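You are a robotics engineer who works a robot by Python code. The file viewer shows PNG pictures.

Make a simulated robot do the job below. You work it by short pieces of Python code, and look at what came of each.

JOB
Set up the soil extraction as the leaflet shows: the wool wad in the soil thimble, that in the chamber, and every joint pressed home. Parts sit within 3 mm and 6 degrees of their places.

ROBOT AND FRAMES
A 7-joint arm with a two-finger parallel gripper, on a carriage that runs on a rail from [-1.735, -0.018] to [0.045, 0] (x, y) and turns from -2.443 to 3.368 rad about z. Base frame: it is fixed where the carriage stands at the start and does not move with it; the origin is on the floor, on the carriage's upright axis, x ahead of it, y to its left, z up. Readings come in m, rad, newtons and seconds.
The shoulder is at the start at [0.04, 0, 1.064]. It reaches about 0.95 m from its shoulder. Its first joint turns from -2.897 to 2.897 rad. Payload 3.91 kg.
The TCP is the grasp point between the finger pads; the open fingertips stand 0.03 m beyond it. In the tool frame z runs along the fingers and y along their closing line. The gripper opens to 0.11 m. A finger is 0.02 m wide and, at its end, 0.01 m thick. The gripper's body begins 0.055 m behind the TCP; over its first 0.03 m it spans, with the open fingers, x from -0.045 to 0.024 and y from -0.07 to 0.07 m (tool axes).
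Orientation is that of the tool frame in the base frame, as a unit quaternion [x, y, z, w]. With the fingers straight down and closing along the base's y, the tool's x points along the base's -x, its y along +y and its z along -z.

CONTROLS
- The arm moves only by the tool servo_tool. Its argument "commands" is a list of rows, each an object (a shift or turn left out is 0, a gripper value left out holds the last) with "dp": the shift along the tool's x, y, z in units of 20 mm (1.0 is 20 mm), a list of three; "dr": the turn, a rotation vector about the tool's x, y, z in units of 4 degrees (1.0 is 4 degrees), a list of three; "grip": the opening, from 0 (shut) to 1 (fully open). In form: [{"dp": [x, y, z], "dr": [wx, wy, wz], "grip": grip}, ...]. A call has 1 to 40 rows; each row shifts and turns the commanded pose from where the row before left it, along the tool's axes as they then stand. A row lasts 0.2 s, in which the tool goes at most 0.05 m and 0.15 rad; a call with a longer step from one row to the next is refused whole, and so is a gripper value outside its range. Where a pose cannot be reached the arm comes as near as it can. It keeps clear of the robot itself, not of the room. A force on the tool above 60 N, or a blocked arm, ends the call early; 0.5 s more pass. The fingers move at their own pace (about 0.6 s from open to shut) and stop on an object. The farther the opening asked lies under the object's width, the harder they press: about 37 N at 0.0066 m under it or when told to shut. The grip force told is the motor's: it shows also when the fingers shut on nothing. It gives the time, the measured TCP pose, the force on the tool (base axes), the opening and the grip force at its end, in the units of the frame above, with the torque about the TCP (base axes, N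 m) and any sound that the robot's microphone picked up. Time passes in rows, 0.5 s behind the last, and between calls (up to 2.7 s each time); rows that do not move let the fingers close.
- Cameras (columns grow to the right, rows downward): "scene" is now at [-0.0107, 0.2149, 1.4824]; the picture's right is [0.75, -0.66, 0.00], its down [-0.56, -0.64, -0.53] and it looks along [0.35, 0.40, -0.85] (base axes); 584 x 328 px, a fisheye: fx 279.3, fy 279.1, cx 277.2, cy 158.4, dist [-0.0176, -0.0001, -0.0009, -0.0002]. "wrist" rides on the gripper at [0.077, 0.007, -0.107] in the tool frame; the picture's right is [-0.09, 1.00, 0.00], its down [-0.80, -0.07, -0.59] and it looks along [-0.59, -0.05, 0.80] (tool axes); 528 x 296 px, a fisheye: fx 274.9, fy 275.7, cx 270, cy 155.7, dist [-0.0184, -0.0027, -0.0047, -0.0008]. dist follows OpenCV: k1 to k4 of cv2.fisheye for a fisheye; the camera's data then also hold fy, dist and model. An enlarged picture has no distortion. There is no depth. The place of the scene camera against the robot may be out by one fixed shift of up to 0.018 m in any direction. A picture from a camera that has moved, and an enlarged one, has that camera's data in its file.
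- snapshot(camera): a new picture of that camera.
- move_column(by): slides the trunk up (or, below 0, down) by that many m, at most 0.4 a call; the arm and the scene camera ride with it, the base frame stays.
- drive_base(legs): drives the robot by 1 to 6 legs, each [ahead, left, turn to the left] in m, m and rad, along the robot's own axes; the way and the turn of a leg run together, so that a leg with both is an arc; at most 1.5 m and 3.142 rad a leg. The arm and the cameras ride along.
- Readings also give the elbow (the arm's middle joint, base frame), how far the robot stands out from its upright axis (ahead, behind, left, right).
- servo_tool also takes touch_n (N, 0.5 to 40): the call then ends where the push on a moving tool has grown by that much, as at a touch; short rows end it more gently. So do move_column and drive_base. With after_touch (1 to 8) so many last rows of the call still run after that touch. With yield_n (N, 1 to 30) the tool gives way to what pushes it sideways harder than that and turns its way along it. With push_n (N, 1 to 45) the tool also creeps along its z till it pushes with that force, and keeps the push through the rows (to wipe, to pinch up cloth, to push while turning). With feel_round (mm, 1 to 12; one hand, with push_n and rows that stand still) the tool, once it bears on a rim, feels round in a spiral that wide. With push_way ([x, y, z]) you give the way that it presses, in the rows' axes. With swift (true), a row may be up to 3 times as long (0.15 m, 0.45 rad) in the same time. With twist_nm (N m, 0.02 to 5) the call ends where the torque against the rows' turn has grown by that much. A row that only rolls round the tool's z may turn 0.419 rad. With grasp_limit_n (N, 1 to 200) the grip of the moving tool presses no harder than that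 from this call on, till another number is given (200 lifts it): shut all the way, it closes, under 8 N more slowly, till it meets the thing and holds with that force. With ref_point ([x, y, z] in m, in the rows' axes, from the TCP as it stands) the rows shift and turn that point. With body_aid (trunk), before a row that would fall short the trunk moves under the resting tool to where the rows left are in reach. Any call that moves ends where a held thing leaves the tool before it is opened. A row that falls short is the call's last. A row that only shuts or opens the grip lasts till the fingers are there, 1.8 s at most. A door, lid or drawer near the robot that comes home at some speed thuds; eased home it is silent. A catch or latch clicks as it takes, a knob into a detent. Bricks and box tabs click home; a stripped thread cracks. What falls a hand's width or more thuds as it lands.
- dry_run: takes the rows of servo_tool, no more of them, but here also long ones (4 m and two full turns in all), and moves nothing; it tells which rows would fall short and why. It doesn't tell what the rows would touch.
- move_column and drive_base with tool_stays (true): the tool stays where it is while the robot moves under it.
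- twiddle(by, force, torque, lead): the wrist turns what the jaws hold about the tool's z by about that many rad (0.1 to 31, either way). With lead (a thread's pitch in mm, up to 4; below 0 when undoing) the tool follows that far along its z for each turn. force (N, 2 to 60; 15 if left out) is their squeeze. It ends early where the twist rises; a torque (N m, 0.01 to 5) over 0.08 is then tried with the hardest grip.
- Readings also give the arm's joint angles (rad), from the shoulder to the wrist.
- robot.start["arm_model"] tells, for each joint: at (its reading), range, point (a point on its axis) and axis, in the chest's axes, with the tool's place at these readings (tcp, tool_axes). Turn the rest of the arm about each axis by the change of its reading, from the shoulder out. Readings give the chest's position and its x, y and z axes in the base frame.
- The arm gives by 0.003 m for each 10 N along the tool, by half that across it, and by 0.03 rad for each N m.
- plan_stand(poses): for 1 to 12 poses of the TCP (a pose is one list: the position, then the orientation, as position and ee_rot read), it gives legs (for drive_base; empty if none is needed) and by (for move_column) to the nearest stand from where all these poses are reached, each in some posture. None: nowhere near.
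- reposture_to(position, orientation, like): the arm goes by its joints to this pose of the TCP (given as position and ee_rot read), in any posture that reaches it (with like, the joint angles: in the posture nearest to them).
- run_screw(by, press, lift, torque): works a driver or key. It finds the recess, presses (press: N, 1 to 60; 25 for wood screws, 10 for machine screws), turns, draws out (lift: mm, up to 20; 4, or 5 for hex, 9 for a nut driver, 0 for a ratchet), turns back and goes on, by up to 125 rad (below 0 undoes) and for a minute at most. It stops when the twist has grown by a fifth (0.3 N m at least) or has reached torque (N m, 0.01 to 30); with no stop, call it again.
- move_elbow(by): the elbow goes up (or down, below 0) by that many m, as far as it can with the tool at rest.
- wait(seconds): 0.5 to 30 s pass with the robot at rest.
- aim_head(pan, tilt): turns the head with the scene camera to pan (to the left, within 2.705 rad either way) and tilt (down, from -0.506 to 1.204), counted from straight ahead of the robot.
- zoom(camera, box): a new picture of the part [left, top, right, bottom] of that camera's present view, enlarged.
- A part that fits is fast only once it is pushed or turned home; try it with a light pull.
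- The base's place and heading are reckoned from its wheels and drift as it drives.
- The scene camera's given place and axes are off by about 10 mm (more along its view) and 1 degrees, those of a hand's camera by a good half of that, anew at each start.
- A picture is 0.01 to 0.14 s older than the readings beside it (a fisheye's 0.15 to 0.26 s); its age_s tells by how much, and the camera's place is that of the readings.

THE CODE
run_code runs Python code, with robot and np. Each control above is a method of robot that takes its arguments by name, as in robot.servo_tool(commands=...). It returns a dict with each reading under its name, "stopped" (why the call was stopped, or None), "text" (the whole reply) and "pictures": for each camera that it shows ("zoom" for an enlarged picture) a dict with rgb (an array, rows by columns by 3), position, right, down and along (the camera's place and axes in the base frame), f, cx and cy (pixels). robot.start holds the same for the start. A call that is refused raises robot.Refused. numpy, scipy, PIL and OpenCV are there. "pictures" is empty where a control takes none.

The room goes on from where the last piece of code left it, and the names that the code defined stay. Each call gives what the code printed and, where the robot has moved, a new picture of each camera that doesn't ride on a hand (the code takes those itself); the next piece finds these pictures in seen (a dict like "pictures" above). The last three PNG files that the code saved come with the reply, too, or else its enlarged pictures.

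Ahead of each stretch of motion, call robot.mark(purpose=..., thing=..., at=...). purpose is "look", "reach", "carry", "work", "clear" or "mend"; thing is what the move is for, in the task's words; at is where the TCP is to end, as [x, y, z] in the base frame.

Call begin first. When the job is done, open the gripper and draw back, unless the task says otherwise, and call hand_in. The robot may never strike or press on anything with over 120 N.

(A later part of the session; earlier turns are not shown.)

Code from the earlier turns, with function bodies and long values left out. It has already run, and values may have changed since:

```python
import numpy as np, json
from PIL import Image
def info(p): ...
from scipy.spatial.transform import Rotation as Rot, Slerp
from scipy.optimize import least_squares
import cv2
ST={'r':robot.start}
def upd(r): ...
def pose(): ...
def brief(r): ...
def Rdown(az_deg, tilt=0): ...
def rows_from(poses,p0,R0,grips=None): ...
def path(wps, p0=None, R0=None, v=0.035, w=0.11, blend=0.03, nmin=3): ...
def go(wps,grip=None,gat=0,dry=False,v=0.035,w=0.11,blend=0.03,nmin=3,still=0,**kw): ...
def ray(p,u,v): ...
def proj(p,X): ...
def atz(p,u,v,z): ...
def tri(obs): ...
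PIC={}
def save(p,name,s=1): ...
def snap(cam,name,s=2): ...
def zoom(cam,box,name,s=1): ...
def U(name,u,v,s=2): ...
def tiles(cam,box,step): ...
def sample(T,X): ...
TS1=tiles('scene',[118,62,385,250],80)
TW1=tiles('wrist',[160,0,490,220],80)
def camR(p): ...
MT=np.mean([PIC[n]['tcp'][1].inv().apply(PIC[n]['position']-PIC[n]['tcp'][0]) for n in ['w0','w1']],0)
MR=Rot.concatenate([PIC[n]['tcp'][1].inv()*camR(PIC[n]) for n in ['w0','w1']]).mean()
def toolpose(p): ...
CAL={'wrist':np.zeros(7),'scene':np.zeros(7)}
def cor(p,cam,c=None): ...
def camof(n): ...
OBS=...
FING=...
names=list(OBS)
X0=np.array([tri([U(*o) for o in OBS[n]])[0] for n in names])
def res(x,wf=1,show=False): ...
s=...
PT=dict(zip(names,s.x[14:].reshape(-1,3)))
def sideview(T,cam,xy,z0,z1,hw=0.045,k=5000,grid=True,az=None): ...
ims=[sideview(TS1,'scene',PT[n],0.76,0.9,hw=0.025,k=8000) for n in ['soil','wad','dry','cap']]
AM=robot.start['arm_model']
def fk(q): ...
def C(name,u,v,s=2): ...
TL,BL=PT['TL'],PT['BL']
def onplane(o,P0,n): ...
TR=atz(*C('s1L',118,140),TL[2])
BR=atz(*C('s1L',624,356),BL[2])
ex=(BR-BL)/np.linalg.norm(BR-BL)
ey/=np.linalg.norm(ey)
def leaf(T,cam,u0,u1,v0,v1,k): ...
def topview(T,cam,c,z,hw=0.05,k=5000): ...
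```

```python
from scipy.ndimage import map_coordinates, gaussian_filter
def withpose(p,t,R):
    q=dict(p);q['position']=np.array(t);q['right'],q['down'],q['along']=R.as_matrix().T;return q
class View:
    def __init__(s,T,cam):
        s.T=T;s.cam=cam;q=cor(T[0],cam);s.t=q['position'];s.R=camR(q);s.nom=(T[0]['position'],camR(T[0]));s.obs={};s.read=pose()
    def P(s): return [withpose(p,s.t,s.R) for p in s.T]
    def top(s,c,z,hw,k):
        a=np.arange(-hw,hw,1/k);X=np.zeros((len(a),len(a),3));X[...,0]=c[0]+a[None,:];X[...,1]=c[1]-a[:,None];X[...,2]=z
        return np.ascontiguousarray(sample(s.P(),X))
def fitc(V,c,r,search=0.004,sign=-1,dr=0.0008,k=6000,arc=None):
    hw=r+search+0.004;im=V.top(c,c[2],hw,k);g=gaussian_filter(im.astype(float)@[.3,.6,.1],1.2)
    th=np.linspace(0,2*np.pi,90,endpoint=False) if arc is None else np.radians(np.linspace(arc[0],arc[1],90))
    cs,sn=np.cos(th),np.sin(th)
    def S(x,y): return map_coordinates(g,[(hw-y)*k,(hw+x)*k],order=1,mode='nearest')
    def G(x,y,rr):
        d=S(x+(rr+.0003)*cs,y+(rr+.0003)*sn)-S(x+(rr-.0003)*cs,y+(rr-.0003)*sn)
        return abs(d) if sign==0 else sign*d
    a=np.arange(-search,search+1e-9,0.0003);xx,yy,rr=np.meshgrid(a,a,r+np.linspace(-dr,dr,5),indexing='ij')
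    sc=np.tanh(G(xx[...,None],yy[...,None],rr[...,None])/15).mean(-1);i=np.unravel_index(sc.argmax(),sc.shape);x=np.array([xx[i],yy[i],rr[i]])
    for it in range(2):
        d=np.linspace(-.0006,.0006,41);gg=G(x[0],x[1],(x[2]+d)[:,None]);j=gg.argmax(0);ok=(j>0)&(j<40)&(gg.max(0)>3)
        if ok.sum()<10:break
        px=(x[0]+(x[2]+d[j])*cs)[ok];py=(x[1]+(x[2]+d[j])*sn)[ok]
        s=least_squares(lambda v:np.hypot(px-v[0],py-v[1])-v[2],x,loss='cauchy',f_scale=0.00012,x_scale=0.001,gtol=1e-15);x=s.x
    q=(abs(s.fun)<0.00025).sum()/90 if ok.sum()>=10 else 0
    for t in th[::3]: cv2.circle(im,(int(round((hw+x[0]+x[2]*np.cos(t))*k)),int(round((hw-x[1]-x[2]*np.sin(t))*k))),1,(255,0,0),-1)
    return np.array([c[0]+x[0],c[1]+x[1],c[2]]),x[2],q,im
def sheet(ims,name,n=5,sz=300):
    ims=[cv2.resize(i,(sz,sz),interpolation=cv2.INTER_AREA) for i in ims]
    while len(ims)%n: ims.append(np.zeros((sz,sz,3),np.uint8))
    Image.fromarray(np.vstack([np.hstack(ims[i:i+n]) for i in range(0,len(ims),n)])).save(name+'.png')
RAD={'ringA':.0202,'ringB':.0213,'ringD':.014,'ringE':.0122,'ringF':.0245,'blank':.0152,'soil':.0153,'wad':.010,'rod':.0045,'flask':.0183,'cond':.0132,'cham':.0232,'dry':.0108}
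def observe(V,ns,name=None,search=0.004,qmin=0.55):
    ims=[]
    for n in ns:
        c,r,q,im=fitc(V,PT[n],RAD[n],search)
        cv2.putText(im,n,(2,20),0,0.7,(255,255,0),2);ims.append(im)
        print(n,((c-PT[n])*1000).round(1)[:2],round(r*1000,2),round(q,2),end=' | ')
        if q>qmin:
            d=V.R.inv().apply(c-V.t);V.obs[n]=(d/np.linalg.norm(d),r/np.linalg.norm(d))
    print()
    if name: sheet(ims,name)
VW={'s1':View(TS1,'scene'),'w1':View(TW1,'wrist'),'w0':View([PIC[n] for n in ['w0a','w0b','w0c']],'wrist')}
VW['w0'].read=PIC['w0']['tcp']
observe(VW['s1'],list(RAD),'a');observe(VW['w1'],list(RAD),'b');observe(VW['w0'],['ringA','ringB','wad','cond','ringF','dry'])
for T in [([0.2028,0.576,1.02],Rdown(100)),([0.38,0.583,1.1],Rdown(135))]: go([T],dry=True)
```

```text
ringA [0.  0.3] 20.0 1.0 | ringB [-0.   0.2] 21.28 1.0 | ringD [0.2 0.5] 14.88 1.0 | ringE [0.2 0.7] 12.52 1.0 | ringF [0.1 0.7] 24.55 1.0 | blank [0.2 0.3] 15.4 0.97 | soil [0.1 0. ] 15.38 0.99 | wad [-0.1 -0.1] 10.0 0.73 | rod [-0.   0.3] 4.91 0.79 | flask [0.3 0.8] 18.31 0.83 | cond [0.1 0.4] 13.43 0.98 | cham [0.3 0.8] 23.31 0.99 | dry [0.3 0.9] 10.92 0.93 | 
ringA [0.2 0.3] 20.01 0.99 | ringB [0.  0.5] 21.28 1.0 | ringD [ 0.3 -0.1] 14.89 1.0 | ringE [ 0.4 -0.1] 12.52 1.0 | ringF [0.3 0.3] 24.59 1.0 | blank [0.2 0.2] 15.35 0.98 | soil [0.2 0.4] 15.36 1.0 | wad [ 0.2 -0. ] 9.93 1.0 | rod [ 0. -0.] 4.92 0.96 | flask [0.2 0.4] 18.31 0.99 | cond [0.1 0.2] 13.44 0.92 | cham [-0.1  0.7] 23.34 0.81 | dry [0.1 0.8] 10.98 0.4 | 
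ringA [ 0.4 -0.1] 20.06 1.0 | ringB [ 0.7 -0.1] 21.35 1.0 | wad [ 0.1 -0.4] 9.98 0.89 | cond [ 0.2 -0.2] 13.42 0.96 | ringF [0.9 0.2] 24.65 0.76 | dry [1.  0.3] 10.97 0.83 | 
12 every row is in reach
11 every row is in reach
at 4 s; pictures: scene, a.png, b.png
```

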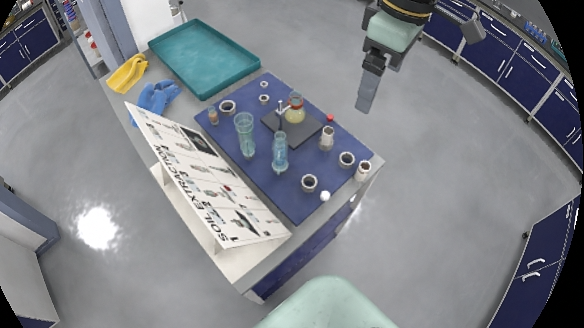

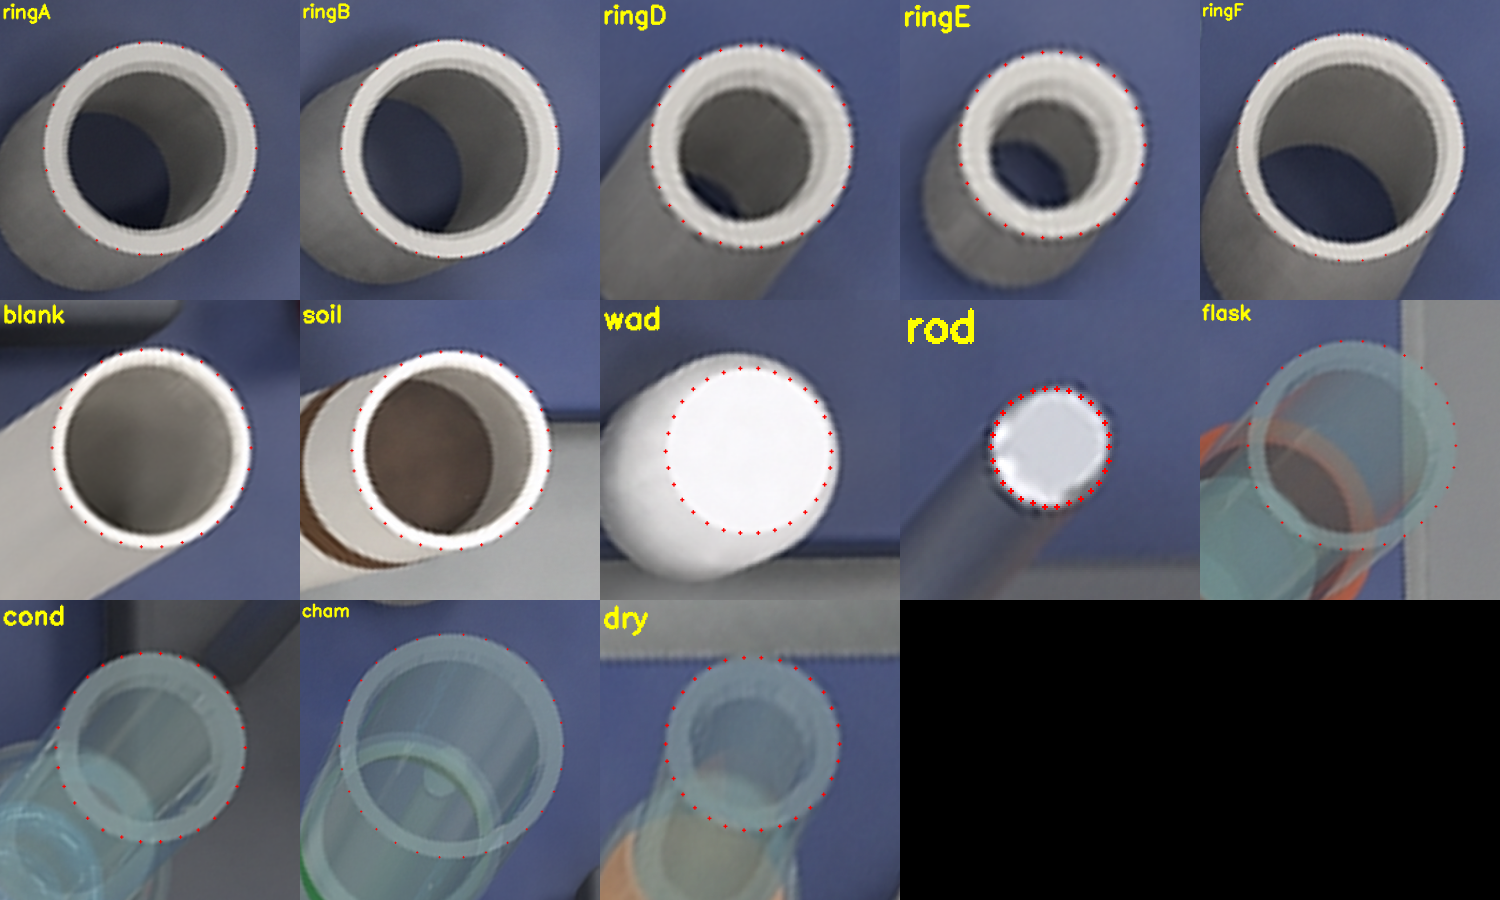

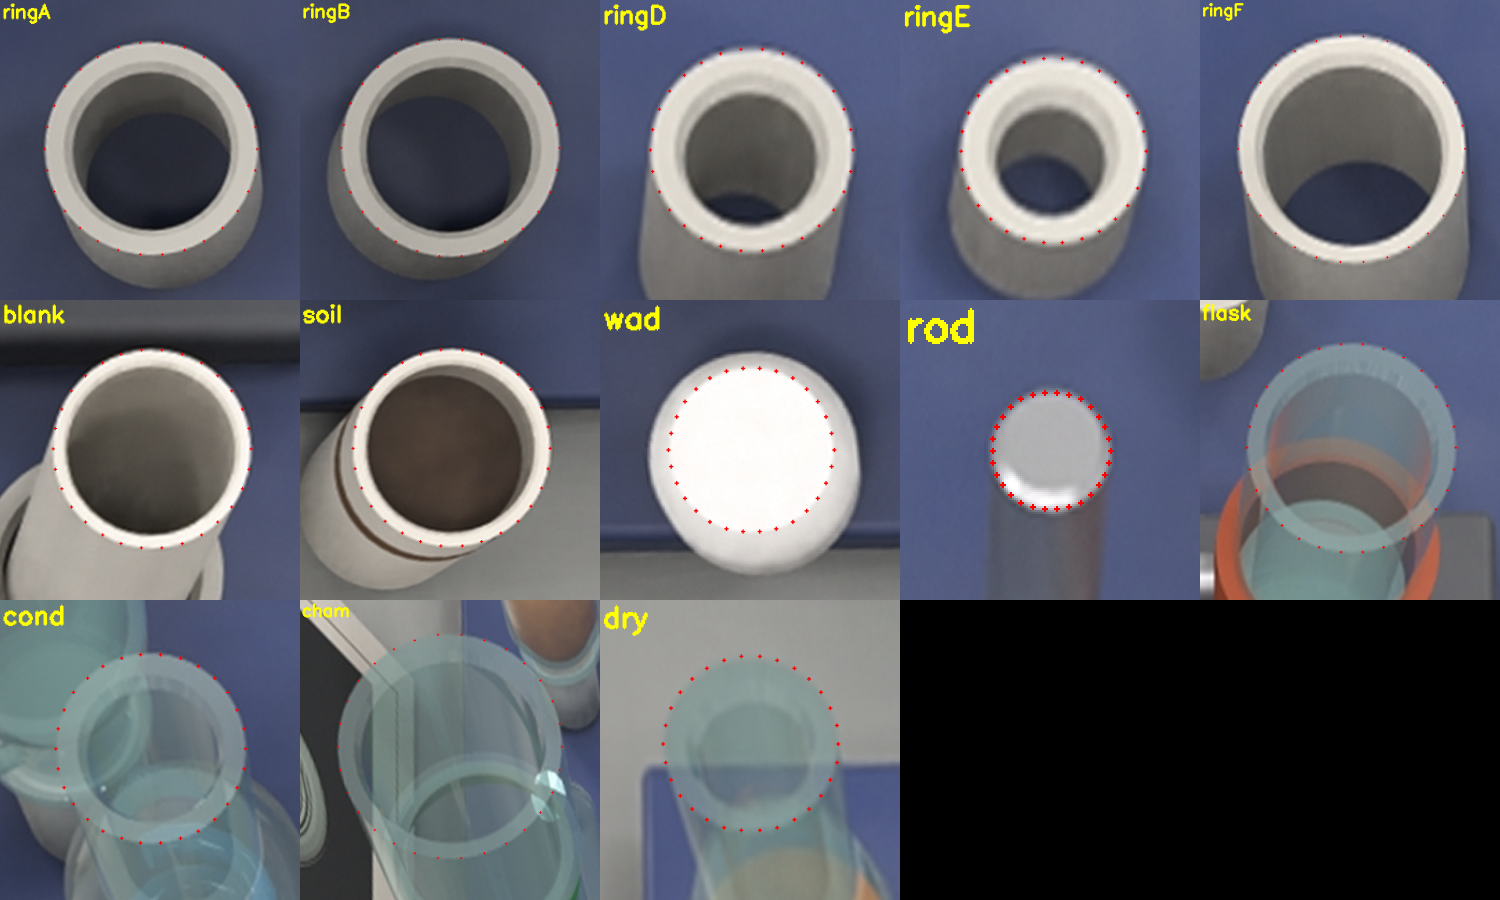

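```python
RAD.update({'ringA':.0200,'ringD':.0149,'ringE':.0125,'ringF':.0246,'blank':.0154,'soil':.0154,'rod':.0049,'cond':.0134,'cham':.0233,'dry':.0109})
robot.mark(purpose='reach',thing='chamber',at=[0.203,0.5765,0.962])
r=go([([0.208,0.565,1.05],Rdown(100)),([0.203,0.5765,1.003],Rdown(100))],grip=0.68,gat=2)
snap('wrist','w2',2)
VW['w2']=View(tiles('wrist',[60,0,440,215],100),'wrist')
print(PIC['w2']['position']-pose()[1].apply([.077,.007,-.107]),fk(r['joint angles'])[0]+[0,0,1.064])
zoom('scene',[200,70,310,180],'s2',2)
```

```text
{'stopped': None, 'time_s': 6.9, 'position': [0.2035, 0.5801, 1.0054], 'ee_rot': [0.765, -0.644, 0.001, 0.002], 'wrist_force': [0.7, -0.4, -0.1], 'ft_torque': [-0.01, 0.02, 0.02], 'opening': 0.075, 'finger_force': 0.1, 'joint angles': [-0.93, 0.737, 0.599, 1.379, -0.426, 1.159, -0.162], 'trunk travel left (down, up)': [-0.509, 0.081]}
EXTRA: ["joints allow a turn about the tool's z of: [3.84, -3.142]"]
err mm [0.5 3.6 2.4] deg [-0.25  0.06 -0.18]
[0.20065725 0.5800001  1.00417249] [0.20177451 0.57855415 1.00554094]
at 7 s; pictures: scene, w2.png, s2.png
```

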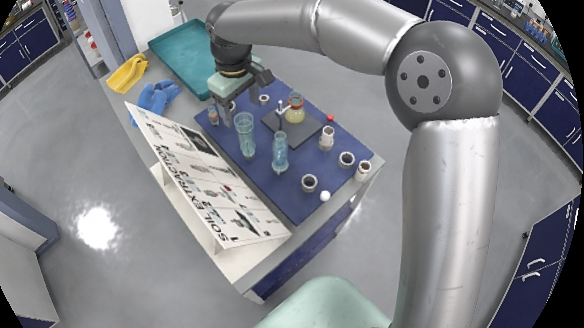

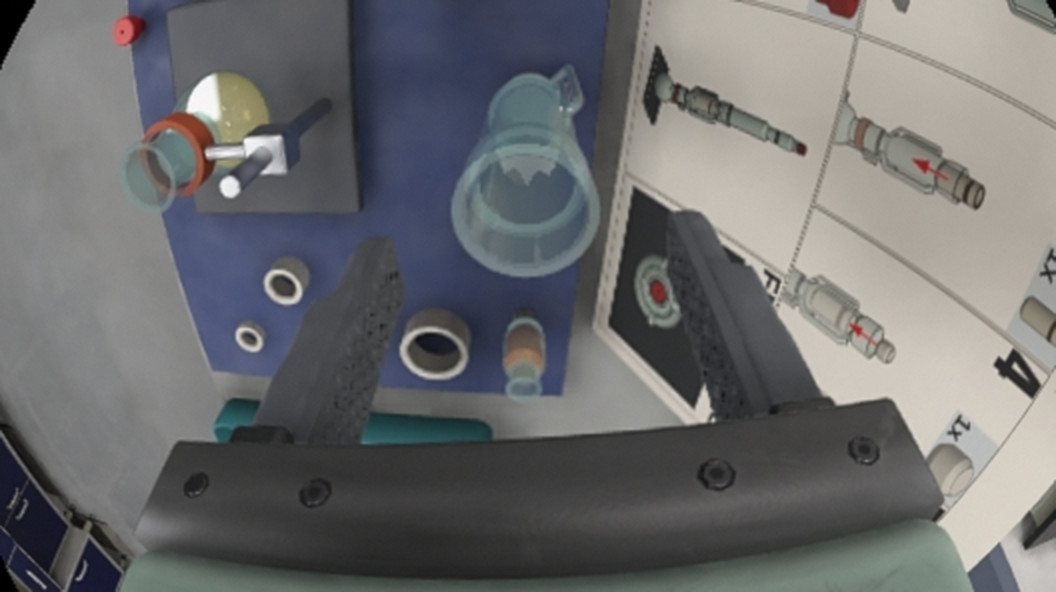

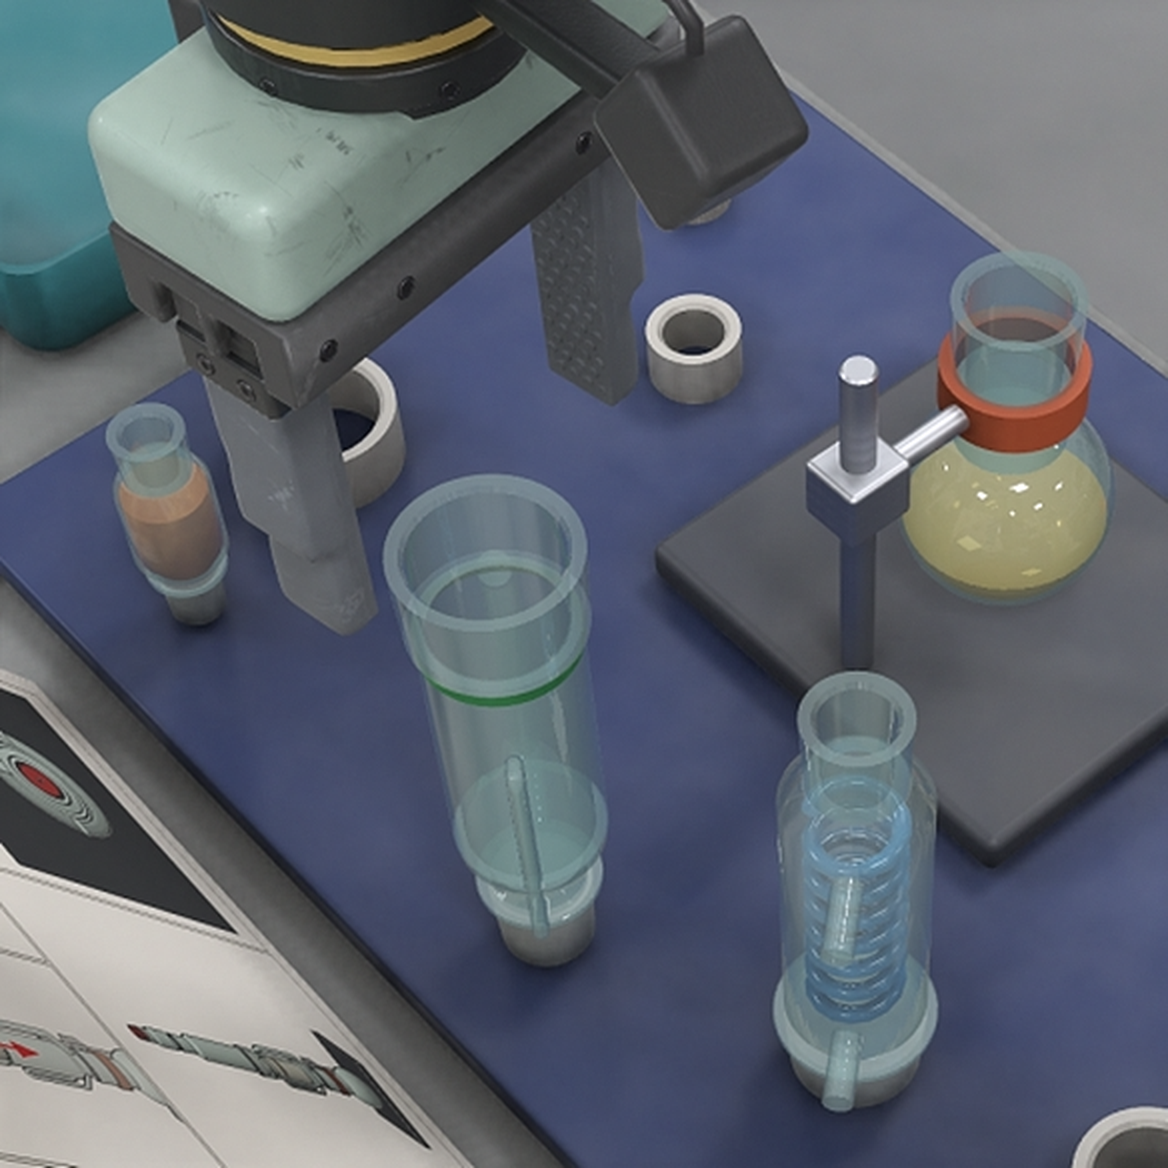

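```python
VW['w2'].r=ST['r']
observe(VW['w2'],['ringD','ringE','ringF','rod','flask','cham','dry'],'a',search=0.007)
zoom('wrist',[125,112,230,227],'fL2',0);zoom('wrist',[320,98,430,213],'fR2',0)
Image.fromarray(np.hstack([cv2.resize(PIC[n]['rgb'],None,fx=2,fy=2,interpolation=cv2.INTER_CUBIC)[:, (200 if n=='fL2' else 0):(1056 if n=='fL2' else 800)] for n in ['fR2','fL2']])).save('b.png')
zoom('scene',[215,78,275,138],'s2f',2)
```

```text
ringD [-3.6  0.6] 14.55 1.0 | ringE [-4.5 -0.5] 12.23 1.0 | ringF [-0.8 -0.2] 23.99 1.0 | rod [-4.8  1.8] 4.68 0.73 | flask [-6.3  2.5] 17.62 0.59 | cham [0.3 2.1] 22.3 0.93 | dry [ 0.7 -0.6] 10.65 0.81 |
at 7 s; pictures: a.png, b.png, s2f.png
```

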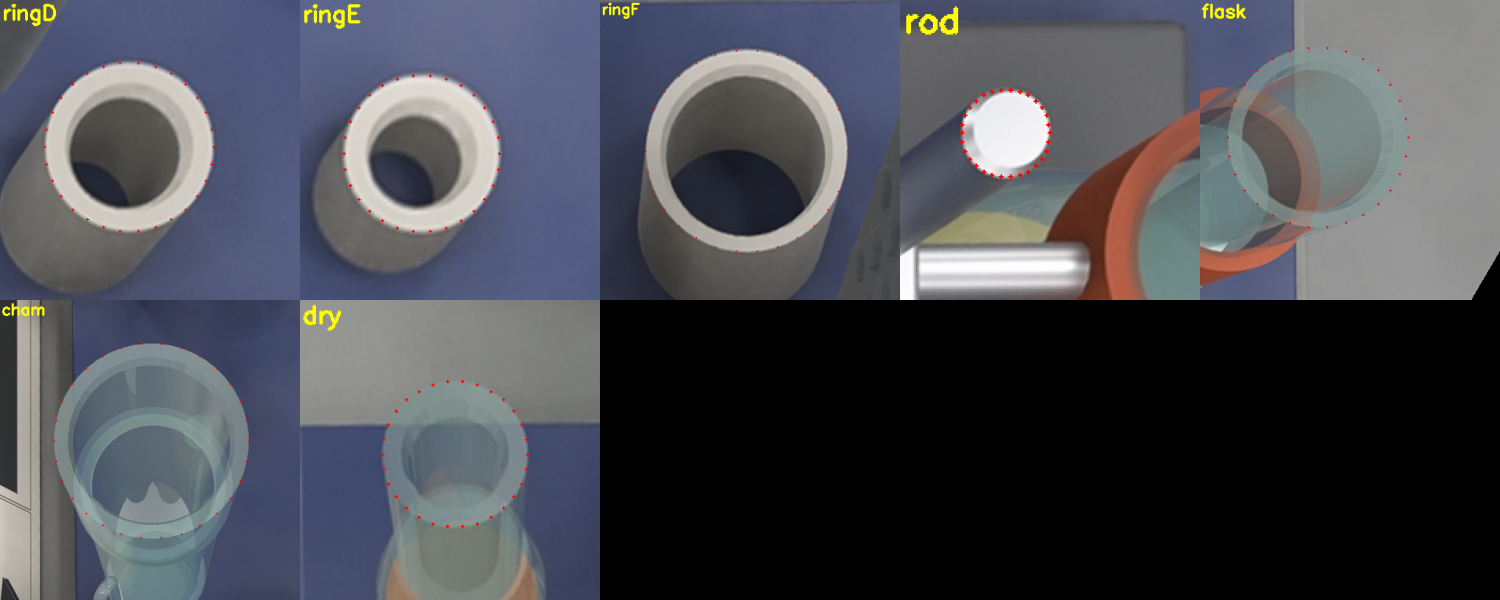

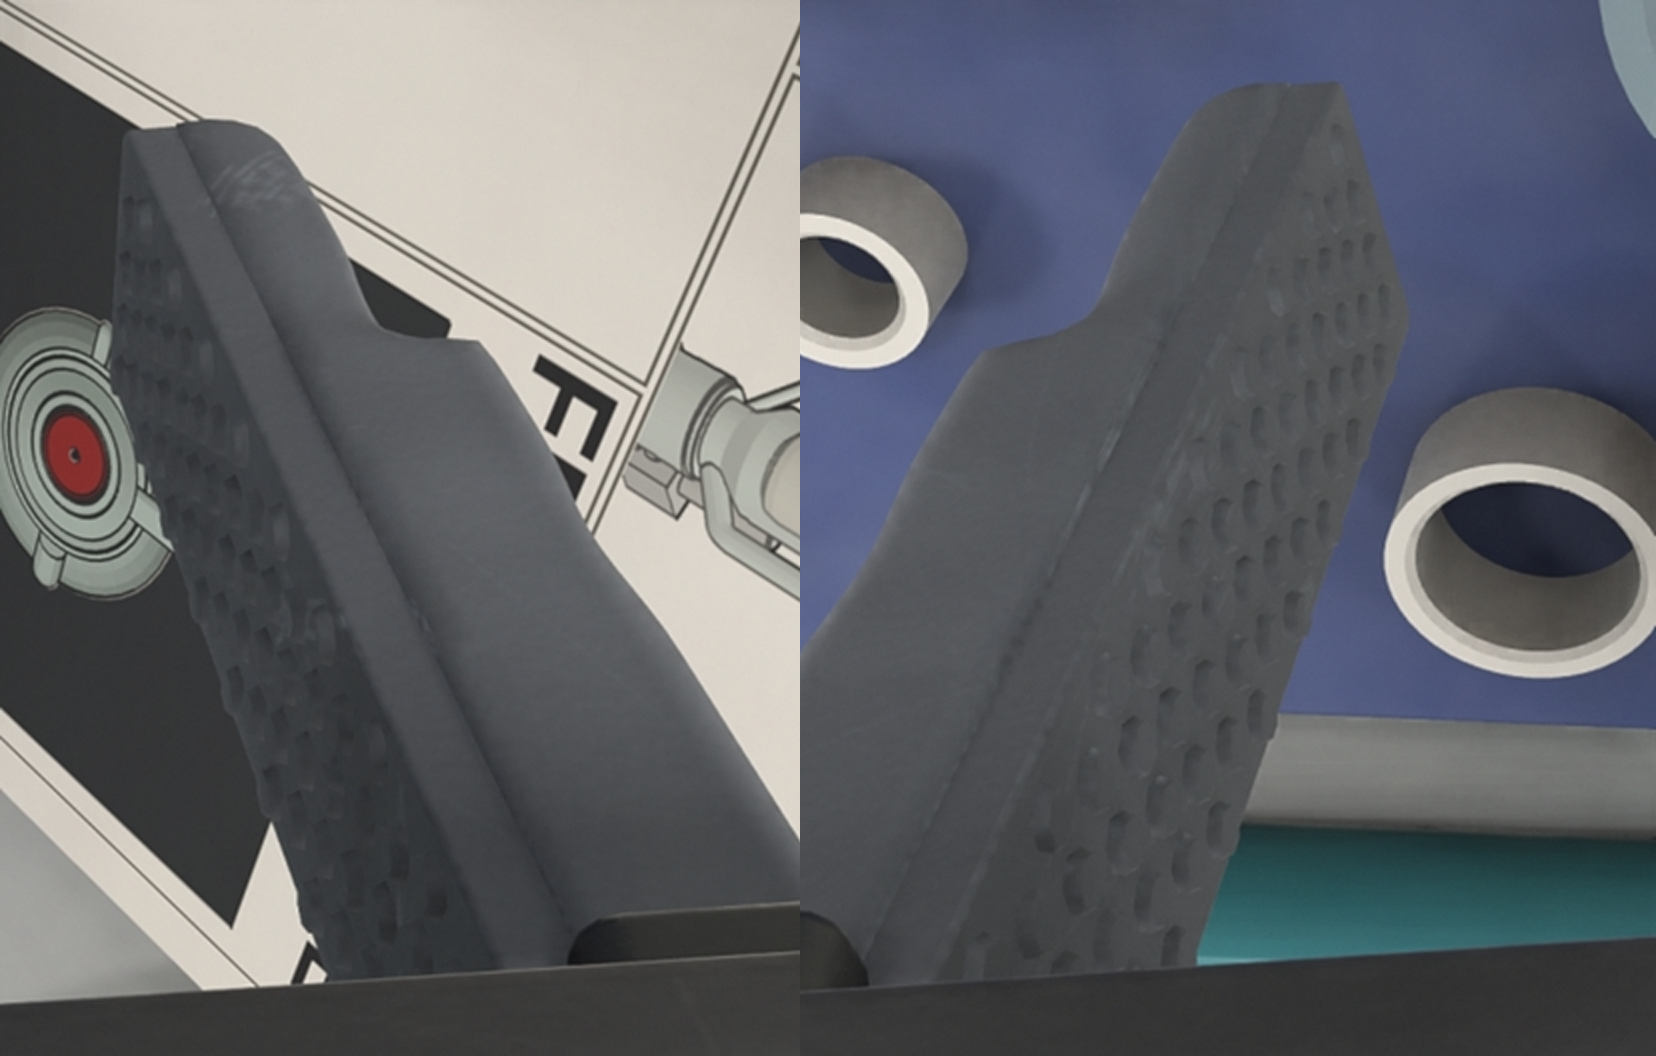

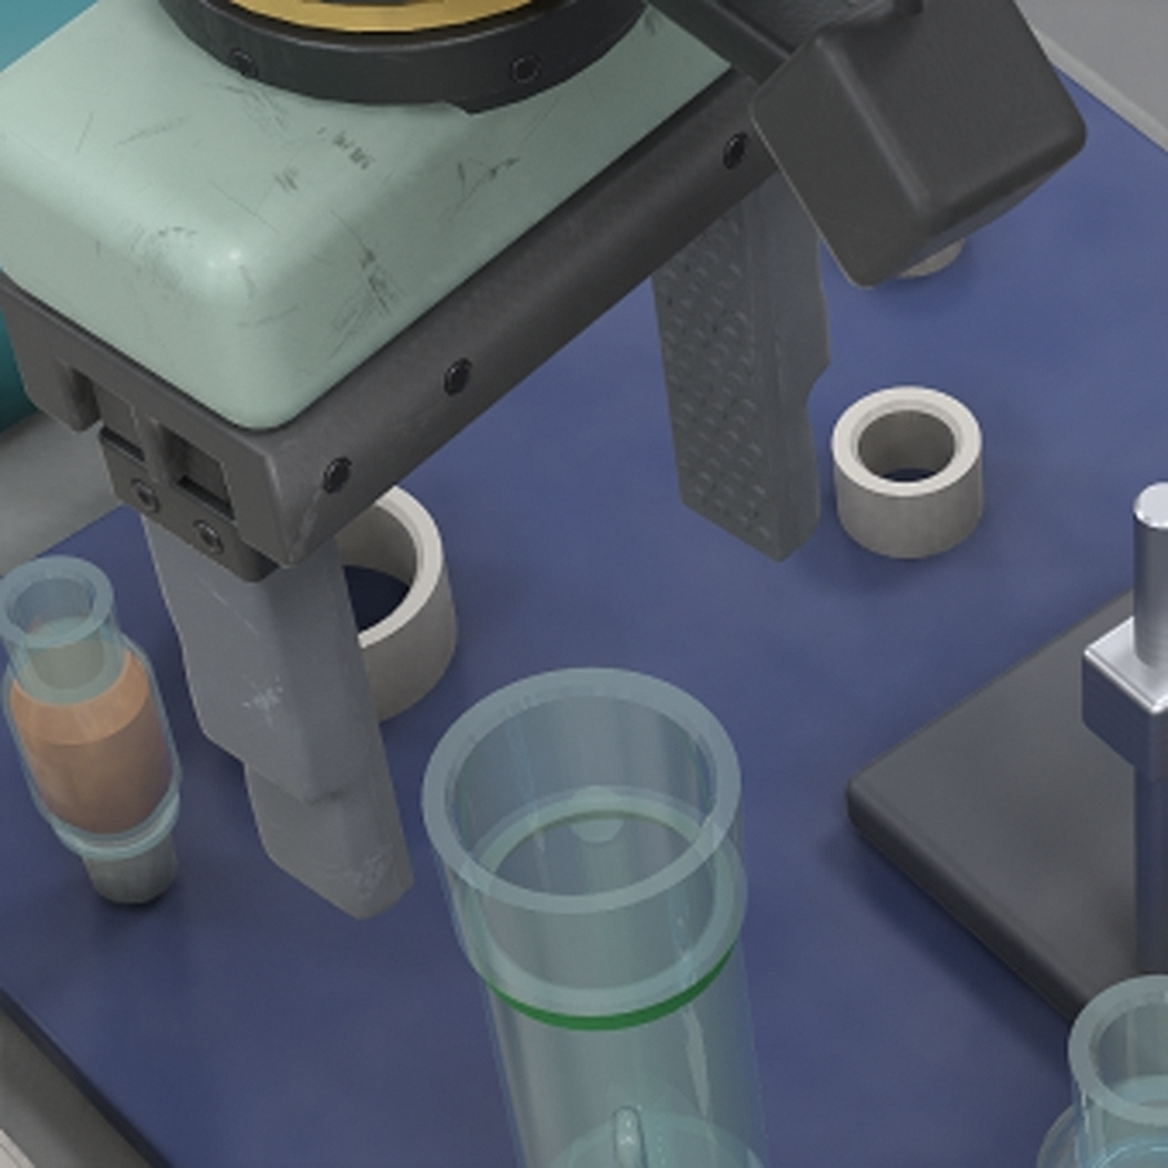

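```python
VW['w0'].r=robot.start
VW['w1'].r={'position':[0.2987, 0.3313, 1.2096],'ee_rot':[0.768, -0.641, 0.0, -0.001],'joint angles':[-0.318, 0.072, 0.623, 1.689, -0.042, 1.393, -0.803],'chest position':[0,0,1.0634]}
def camray(n,u,v,s=2):
    p,u,v=U(n,u,v,s);return camR(p).inv().apply(ray(p,u,v)[1])
def vname(n): return {'fL':'w1','fR':'w1'}.get(n,n[:2])
PO=[(k,vname(o[0]),camray(*o)) for k in ['mat1','mat2','cap'] for o in OBS[k]]
PO+=[('mat3','s1',camray('s1c',181,16)),('mat4','s1',camray('s1b',1002,438))]
TO=[('w1','w1',camray('fL',891,180),('f',1,-1,.1101)),('w1','w1',camray('fL',959,367),('f',-1,-1,.1101)),('w1','w1',camray('fR',108,203),('f',1,1,.1101)),('w1','w1',camray('fR',83,391),('f',-1,1,.1101)),
('w2','w2',camray('fL2',739,81),('f',1,-1,.075)),('w2','w2',camray('fL2',810,318),('f',-1,-1,.075)),('w2','w2',camray('fR2',125,130),('f',1,1,.075)),('w2','w2',camray('fR2',110,385),('f',-1,1,.075)),
('s1','w1',camray('s1f',630,474),('f',-1,-1,.1101)),('s1','w1',camray('s1f',768,535),('f',1,-1,.1101)),
('s1','w2',camray('s2f',681,502),('f',-1,-1,.075)),('s1','w2',camray('s2f',782,562),('f',1,-1,.075)),('s1','w2',camray('s2f',414,884),('f',1,1,.075))]
zoom('wrist',[80,200,180,296],'scL',0);zoom('wrist',[345,190,450,290],'scR',0)
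Image.fromarray(np.hstack([PIC['scL']['rgb'],PIC['scR']['rgb']])).resize((2112,1056),Image.LANCZOS).save('a.png')
ims=[]
for v in ['s1','w1','w2']:
    for c in [PT['mat1'],PT['mat2'],atz(*C('s1c',181,16),0.797),atz(*C('s1b',1002,438),0.794),PT['cap']]:
        im=VW[v].top(c,c[2],0.015,10000);cv2.drawMarker(im,(150,150),(255,255,0),0,9,1);ims.append(im)
sheet(ims,'b')
# has the scene camera stayed put?
V=View([PIC['s2']],'scene');V.t,V.R=VW['s1'].t,VW['s1'].R;observe(V,['ringD','flask','cond','cham','dry'])
```

```text
ringD [0.2 0.6] 14.9 1.0 | flask [0.4 0.9] 18.31 0.79 | cond [0.2 0.5] 13.39 0.98 | cham [0.5 0.8] 23.32 1.0 | dry [0.5 0.9] 10.94 0.96 |
at 7 s; pictures: b.png
```

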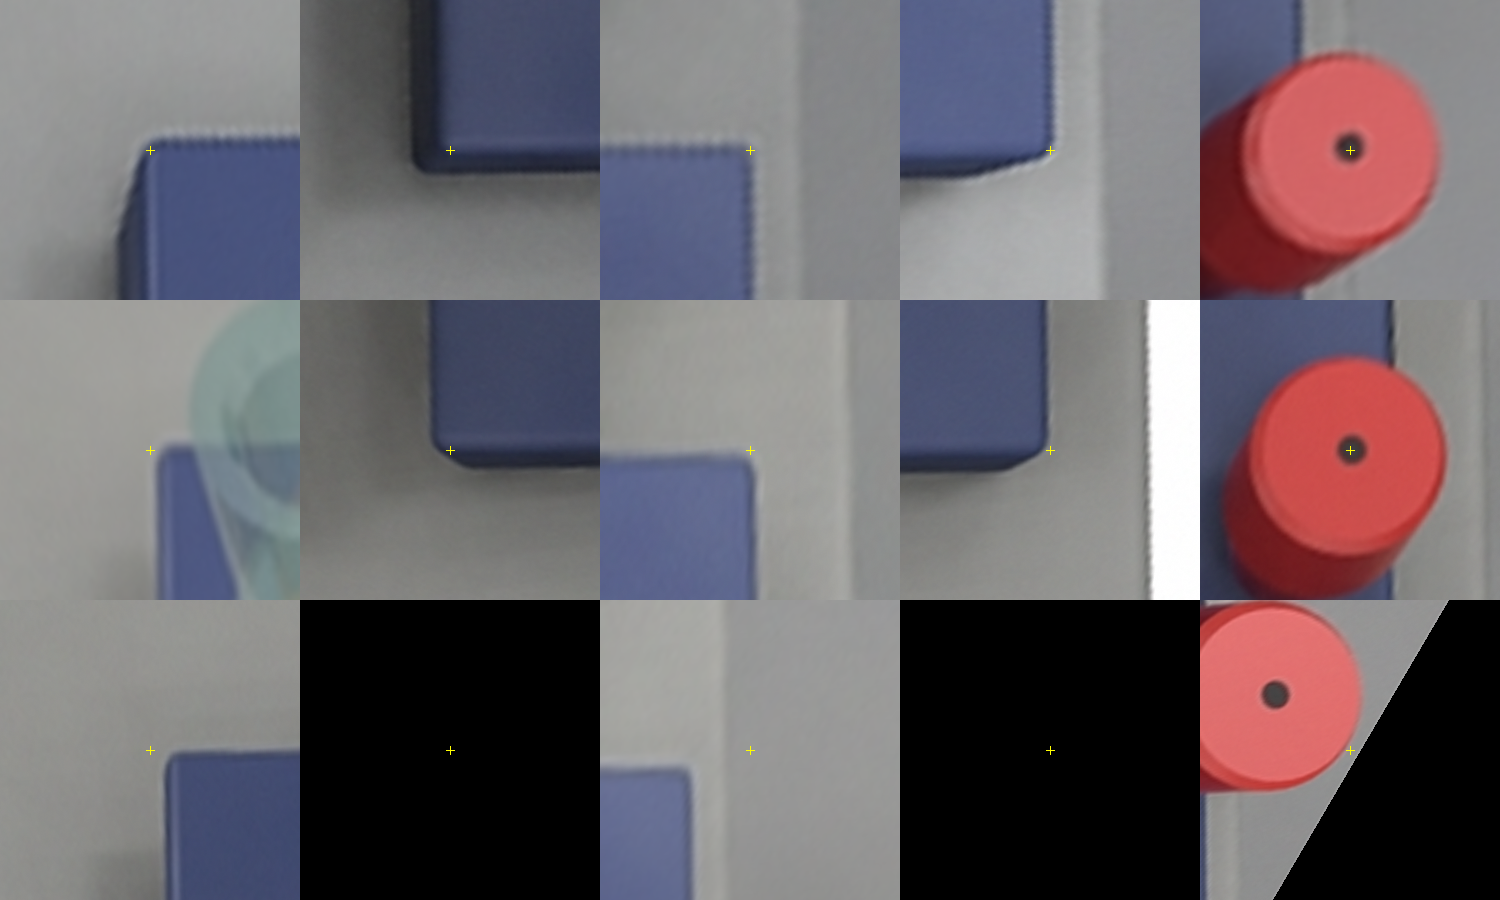

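```python
save(PIC['scL'],'scL',2);save(PIC['scR'],'scR',2)
```

```text
at 7 s; pictures: scL.png, scR.png
```

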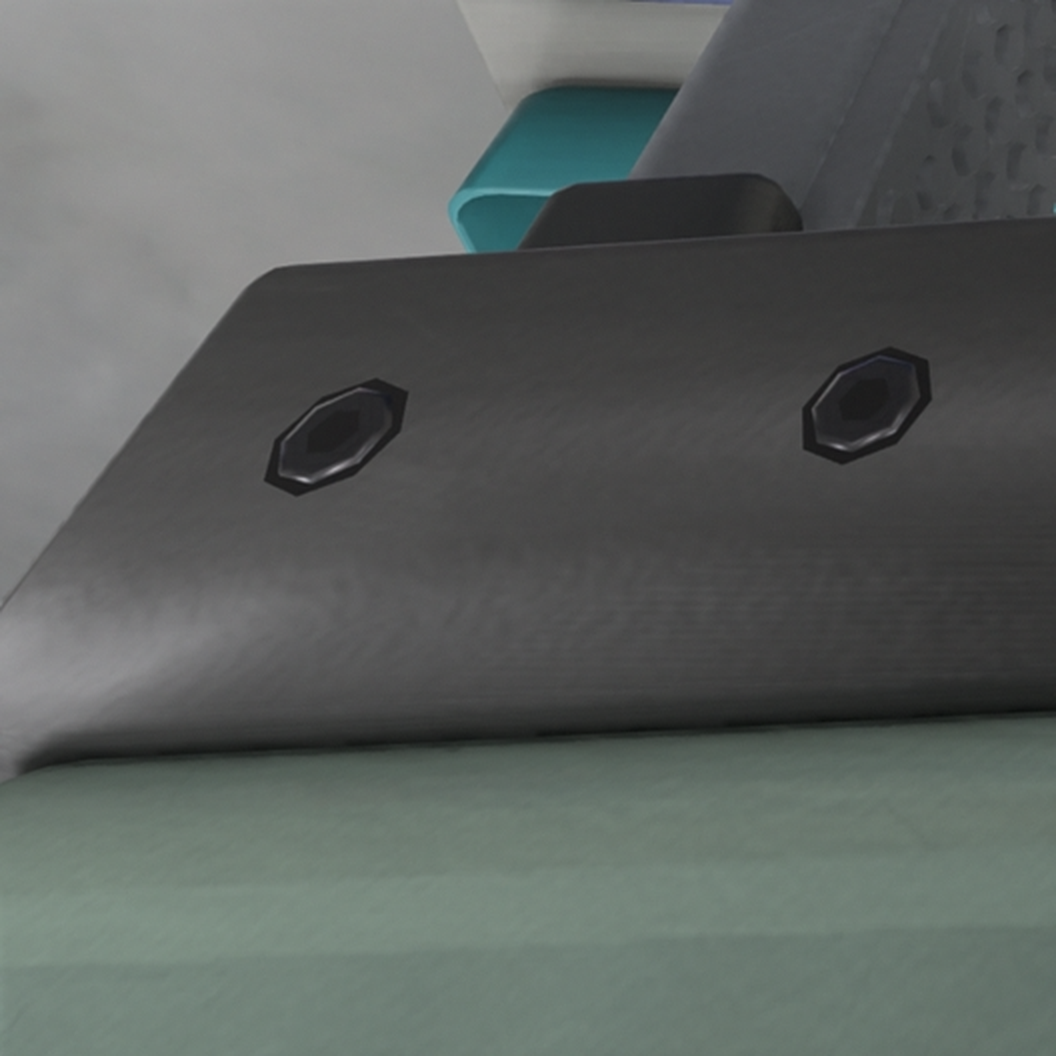

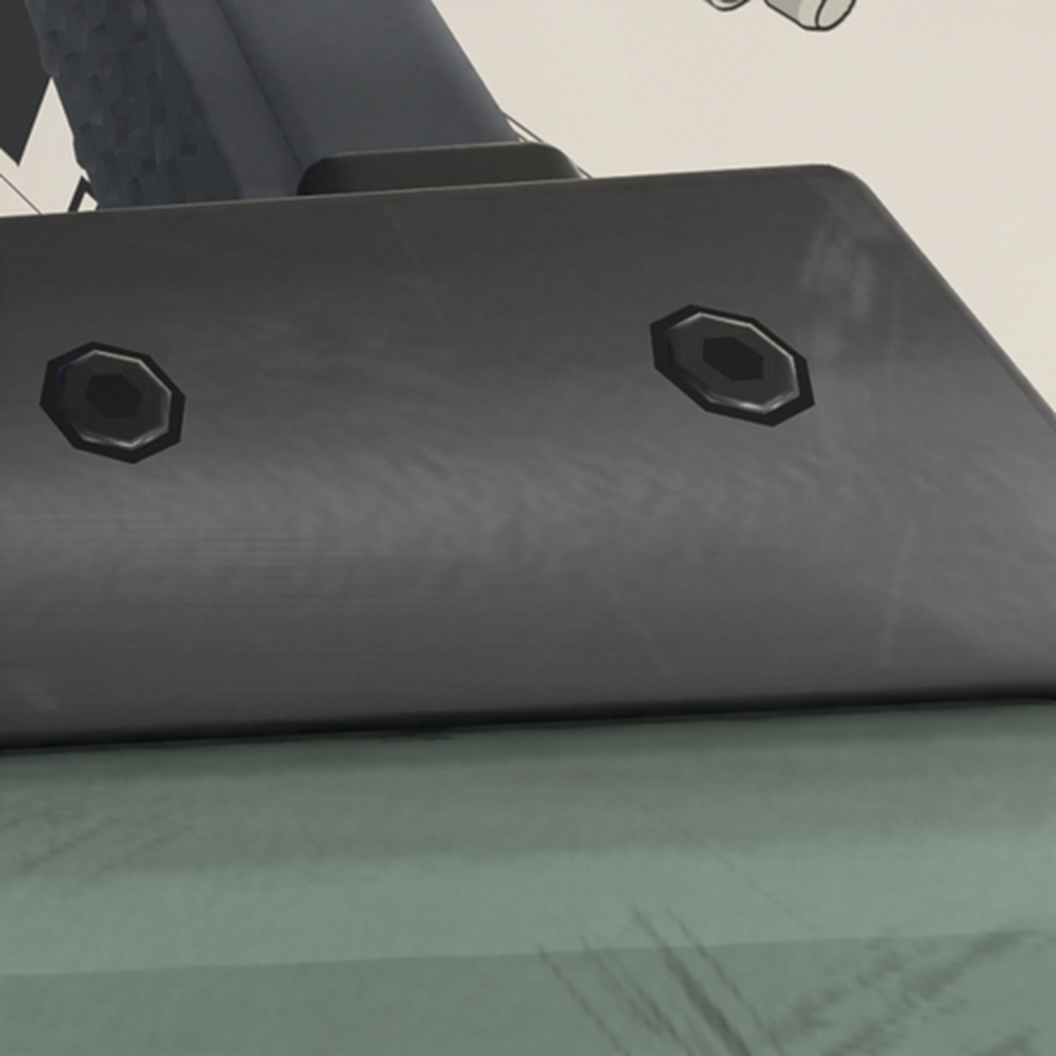

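```python
cs_={'mat1':PT['mat1'],'mat2':PT['mat2'],'mat3':atz(*C('s1c',181,16),0.797),'mat4':atz(*C('s1b',1002,438),0.794),'cap':PT['cap']}
def vray(v,X): d=VW[v].R.inv().apply(X-VW[v].t);return d/np.linalg.norm(d)
PO=[]
for v,D in {'s1':{'mat1':(149,139),'mat2':(140,152),'mat3':(153,146),'mat4':(153,153),'cap':(149.5,147)},'w1':{'mat1':(159,145),'mat2':(133,151),'mat3':(155,156),'mat4':(146,151),'cap':(152,149)},'w2':{'mat1':(167,153),'mat3':(91,168),'cap':(75,94)}}.items():
    for k,(u,w) in D.items(): PO.append((k,v,vray(v,cs_[k]+[(u-150)/1e4,(150-w)/1e4,0])))
PT.update(cs_)
TO+=[('w2','w2',camray('scL',336,437),('s',1,-1)),('w2','w2',camray('scL',867,405.5),('s',0,-1)),('w2','w2',camray('scR',112.5,402.5),('s',0,1)),('w2','w2',camray('scR',732,365.5),('s',1,1)),
('s1','w2',camray('s2f',337,473),('s',1,1)),('s1','w2',camray('s2f',457,376),('s',0,1)),('s1','w2',camray('s2f',734,151),('s',0,-1))]
MT0=np.array([.077,.007,-.107])
G={'he':np.zeros(6),'f':np.zeros(2),'tp':np.array([.01,0,.03,.024,.029,.058,-.073])}
def toolpt(k,tp):
    if k[0]=='f': return np.array([k[1]*tp[0],k[2]*(k[3]/2+tp[1]),tp[2]])
    return np.array([tp[3],k[2]*tp[4+k[1]],tp[6]])
def prior(V):
    r=V.r;R1=Rot.from_quat(r['ee_rot']);p2,R2=fk(r['joint angles']);p2=p2+[0,0,r['chest position'][2]+0.0006]
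    R=Rot.concatenate([R1,R2,V.nom[1]*MR.inv()]).mean()
    return (np.array(r['position'])+p2)/2,R
def HE(): return MT0+G['he'][:3],MR*Rot.from_rotvec(G['he'][3:])
def tool(V):
    ht,hR=HE();R=V.R*hR.inv();return V.t-R.apply(ht),R
def BA(show=True,sf=0.004):
    vs=list(VW);cn=sorted({n for V in VW.values() for n in V.obs});pn=sorted({k for k,_,_ in PO})
    pri={v:prior(VW[v]) for v in vs if VW[v].cam=='wrist'}
    x0=np.r_[G['he'],G['f'],G['tp'],np.zeros(6*len(vs)),np.ravel([np.r_[PT[n],RAD[n]] for n in cn]),np.ravel([PT[n] for n in pn])]
    Rm={v:VW[v].R.as_matrix() for v in vs};MRm=MR.as_matrix();prm={v:pri[v][1].as_matrix() for v in pri}
    rod=lambda w:cv2.Rodrigues(np.ascontiguousarray(w))[0]
    def un(x):
        i=15;P={}
        for v in vs:P[v]=(VW[v].t+x[i:i+3],Rm[v]@rod(x[i+3:i+6]));i+=6
        Cc=dict(zip(cn,x[i:i+4*len(cn)].reshape(-1,4)));i+=4*len(cn);Pp=dict(zip(pn,x[i:].reshape(-1,3)));return P,Cc,Pp
    def f(x,pr=False):
        P,Cc,Pp=un(x);out=[];ht=MT0+x[:3];hR=MRm@rod(x[3:6]);tp=x[8:15];lab=[]
        def add(l,e): out.append(np.atleast_1d(e));lab.append(l)
        def er(v,X,d):
            e=(X-P[v][0])@P[v][1];D=np.sqrt(e@e);k=1+x[6 if VW[v].cam=='wrist' else 7]
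            rr=np.hypot(e[0],e[1]);th=np.arctan2(rr,e[2])*k;e=np.array([e[0]/rr*np.sin(th),e[1]/rr*np.sin(th),np.cos(th)]);return (e-d)*D,D,k
        TL_={}
        for v in vs:
            V=VW[v]
            for n,(d,ra) in V.obs.items():
                e,D,k=er(v,Cc[n][:3],d);add((v,n),np.r_[e/0.00015,(Cc[n][3]*k-ra*D)/0.0001])
            if V.cam=='wrist':
                R=P[v][1]@hR.T;t=P[v][0]-R@ht;TL_[v]=(t,R);E=R@prm[v].T
                add((v,'prior'),np.r_[(t-pri[v][0])/0.0015,np.array([E[2,1],E[0,2],E[1,0]])/0.003])
        for n,v,d in PO: add((v,n),er(v,Pp[n],d)[0]/(0.00015 if n=='cap' else 0.0003))
        for v,w,d,k in TO: add((v,w,k),er(v,TL_[w][0]+TL_[w][1]@toolpt(k,tp),d)[0]/(0.0003 if v[0]=='s' else 0.00015 if k[0]=='f' else 0.00006))
        zs=np.array([Pp['mat%d'%i][2] for i in (1,2,3,4)]);add('flat',(zs-zs.mean())/0.0002)
        add('he',x[:6]/[.004,.004,.004,.01,.01,.01]);add('f',x[6:8]/sf);add('tp',(tp[:4]-[.01,0.0003,.03,.024])/[.0005,.0005,.0002,.001])
        if pr:
            for l,e in zip(lab,out):
                if abs(e).max()>2.2:print(l,e.round(1))
        return np.concatenate(out)
    s=least_squares(f,x0,x_scale=0.001,loss='soft_l1',f_scale=2,max_nfev=30);f(s.x,show);P,Cc,Pp=un(s.x)
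    G['he'],G['f'],G['tp']=s.x[:6],s.x[6:8],s.x[8:15]
    for v in vs: VW[v].t,VW[v].R=P[v][0],Rot.from_matrix(P[v][1])
    for n in cn:PT[n]=Cc[n][:3];RAD[n]=Cc[n][3]
    PT.update(Pp);print('cost',round(s.cost,1),{k:v.round(4).tolist() for k,v in G.items()})
    if show:
        for v in list(pri)[-4:]: t,R=tool(VW[v]);print(v,t.round(4),'true-prior',((t-pri[v][0])*1000).round(1),np.degrees((R*pri[v][1].inv()).as_rotvec()).round(2))
BA(sf=1e-5);BA(sf=0.004)
for n in PT:print(n,PT[n].round(4),round(RAD.get(n,0),4))
t,R=tool(VW['w2']);print('chamber in tool',R.inv().apply(PT['cham']-t))
```

```text
('w1', 'w1', ('f', -1, 1, 0.1101)) [-0.3  3.   0.4]
('w2', 'w2', ('f', -1, 1, 0.075)) [ 0.1 -5.7 -0.4]
cost 23.6 {'he': [0.0005, 0.0016, 0.0047, -0.0039, 0.0026, 0.0069], 'f': [0.0, 0.0], 'tp': [0.0098, 0.001, 0.03, 0.0234, 0.0252, 0.046, -0.0648]}
w1 [0.3003 0.3316 1.2087] true-prior [ 0.8  0.2 -1. ] [ 0.06 -0.08 -0.01]
w0 [-0.0236  0.3986  1.1511] true-prior [-1.5  0.3 -0.8] [-0.03 -0.    0.08]
w2 [0.2032 0.5788 1.0075] true-prior [ 0.6 -0.5  2. ] [-0.05 -0.03 -0.04]
('w1', 'w1', ('f', -1, 1, 0.1101)) [-0.3  3.   0.4]
('w2', 'w2', ('f', -1, 1, 0.075)) [ 0.1 -5.7 -0.4]
cost 23.6 {'he': [0.0006, 0.0016, 0.0047, -0.0038, 0.0026, 0.0069], 'f': [0.0002, 0.0004], 'tp': [0.0098, 0.001, 0.03, 0.0234, 0.0252, 0.046, -0.0648]}
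w1 [0.3003 0.3316 1.2087] true-prior [ 0.8  0.2 -1. ] [ 0.06 -0.09 -0.01]
w0 [-0.0236  0.3986  1.1511] true-prior [-1.5  0.3 -0.8] [-0.03 -0.    0.08]
w2 [0.2032 0.5788 1.0075] true-prior [ 0.6 -0.5  2. ] [-0.05 -0.03 -0.04]
ringA [0.2663 0.4035 0.815 ] 0.0203
ringB [0.397  0.3848 0.811 ] 0.0216
soil [0.3955 0.3274 0.8455] 0.0156
blank [0.3963 0.4653 0.8572] 0.0156
wad [0.2729 0.3503 0.81  ] 0.0101
ringE [0.4233 0.7775 0.7964] 0.0127
ringD [0.3736 0.7165 0.8066] 0.0151
flask [0.3849 0.5857 0.9094] 0.0186
rod [0.3265 0.585  0.9238] 0.005
cap [0.4743 0.5195 0.8097] 0
cond [0.2432 0.4916 0.9428] 0.0136
cham [0.205  0.5787 0.9538] 0.0236
ringF [0.2624 0.7654 0.8109] 0.025
dry [0.1973 0.7405 0.8673] 0.0111
mat1 [0.162  0.824  0.7881] 0
mat2 [0.1669 0.3425 0.788 ] 0
TL [-0.0061  0.3344  1.0451] 0
BL [0.1437 0.3364 0.7877] 0
mat3 [0.4825 0.8275 0.788 ] 0
mat4 [0.4874 0.3461 0.788 ] 0
chamber in tool [ 0.0002142  -0.00180598  0.05365649]
at 7 s; pictures: none, as the robot has not moved
```

```python
def readpose(r):
    p2,R2=fk(r['joint angles']);p2=p2+[0,0,r['chest position'][2]+0.0006]
    return (np.array(r['position'])+p2)/2,Rot.concatenate([Rot.from_quat(r['ee_rot']),R2]).mean()
def setest(t,R): ST['est']=(np.array(t),R);ST['off']=t-readpose(ST['r'])[0]
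def pose(): return ST['est']
def upd(r):
    ST['r']=r;p,R=readpose(r);ST['est']=(p+ST['off'],R);return r
setest(*tool(VW['w2']))
def servo(rows,**kw):
    r=upd(robot.servo_tool(commands=rows,**kw));brief(r);print('est',pose()[0].round(4));return r
def plan(wps,**kw):
    ps,p0,R0=path(wps,**kw);return rows_from(ps,p0,R0)
tg=PT['cham']+[0,0,0.002]
robot.mark(purpose='reach',thing='chamber',at=tg.tolist())
r=servo(plan([(tg,Rdown(100))],v=0.015)+[{'grip':0.0},{'dp':[0,0,0]}],grasp_limit_n=28)
snap('wrist','w3',2);zoom('scene',[200,70,310,180],'s3',2)
```

```text
{'stopped': None, 'time_s': 9.8, 'position': [0.205, 0.576, 0.9516], 'ee_rot': [0.766, -0.643, -0.003, -0.002], 'wrist_force': [0.4, -0.1, 0.9], 'ft_torque': [0.0, 0.05, 0.0], 'opening': 0.045, 'finger_force': 25.8, 'joint angles': [-0.929, 0.789, 0.571, 1.445, -0.457, 1.037, -0.15], 'trunk travel left (down, up)': [-0.509, 0.081]}
EXTRA: ['mean force: [-0.5, 0.06, 0.1]', "joints allow a turn about the tool's z of: [3.84, -3.142]"]
est [0.2058 0.5753 0.9538]
at 10 s; pictures: scene, w3.png, s3.png
```

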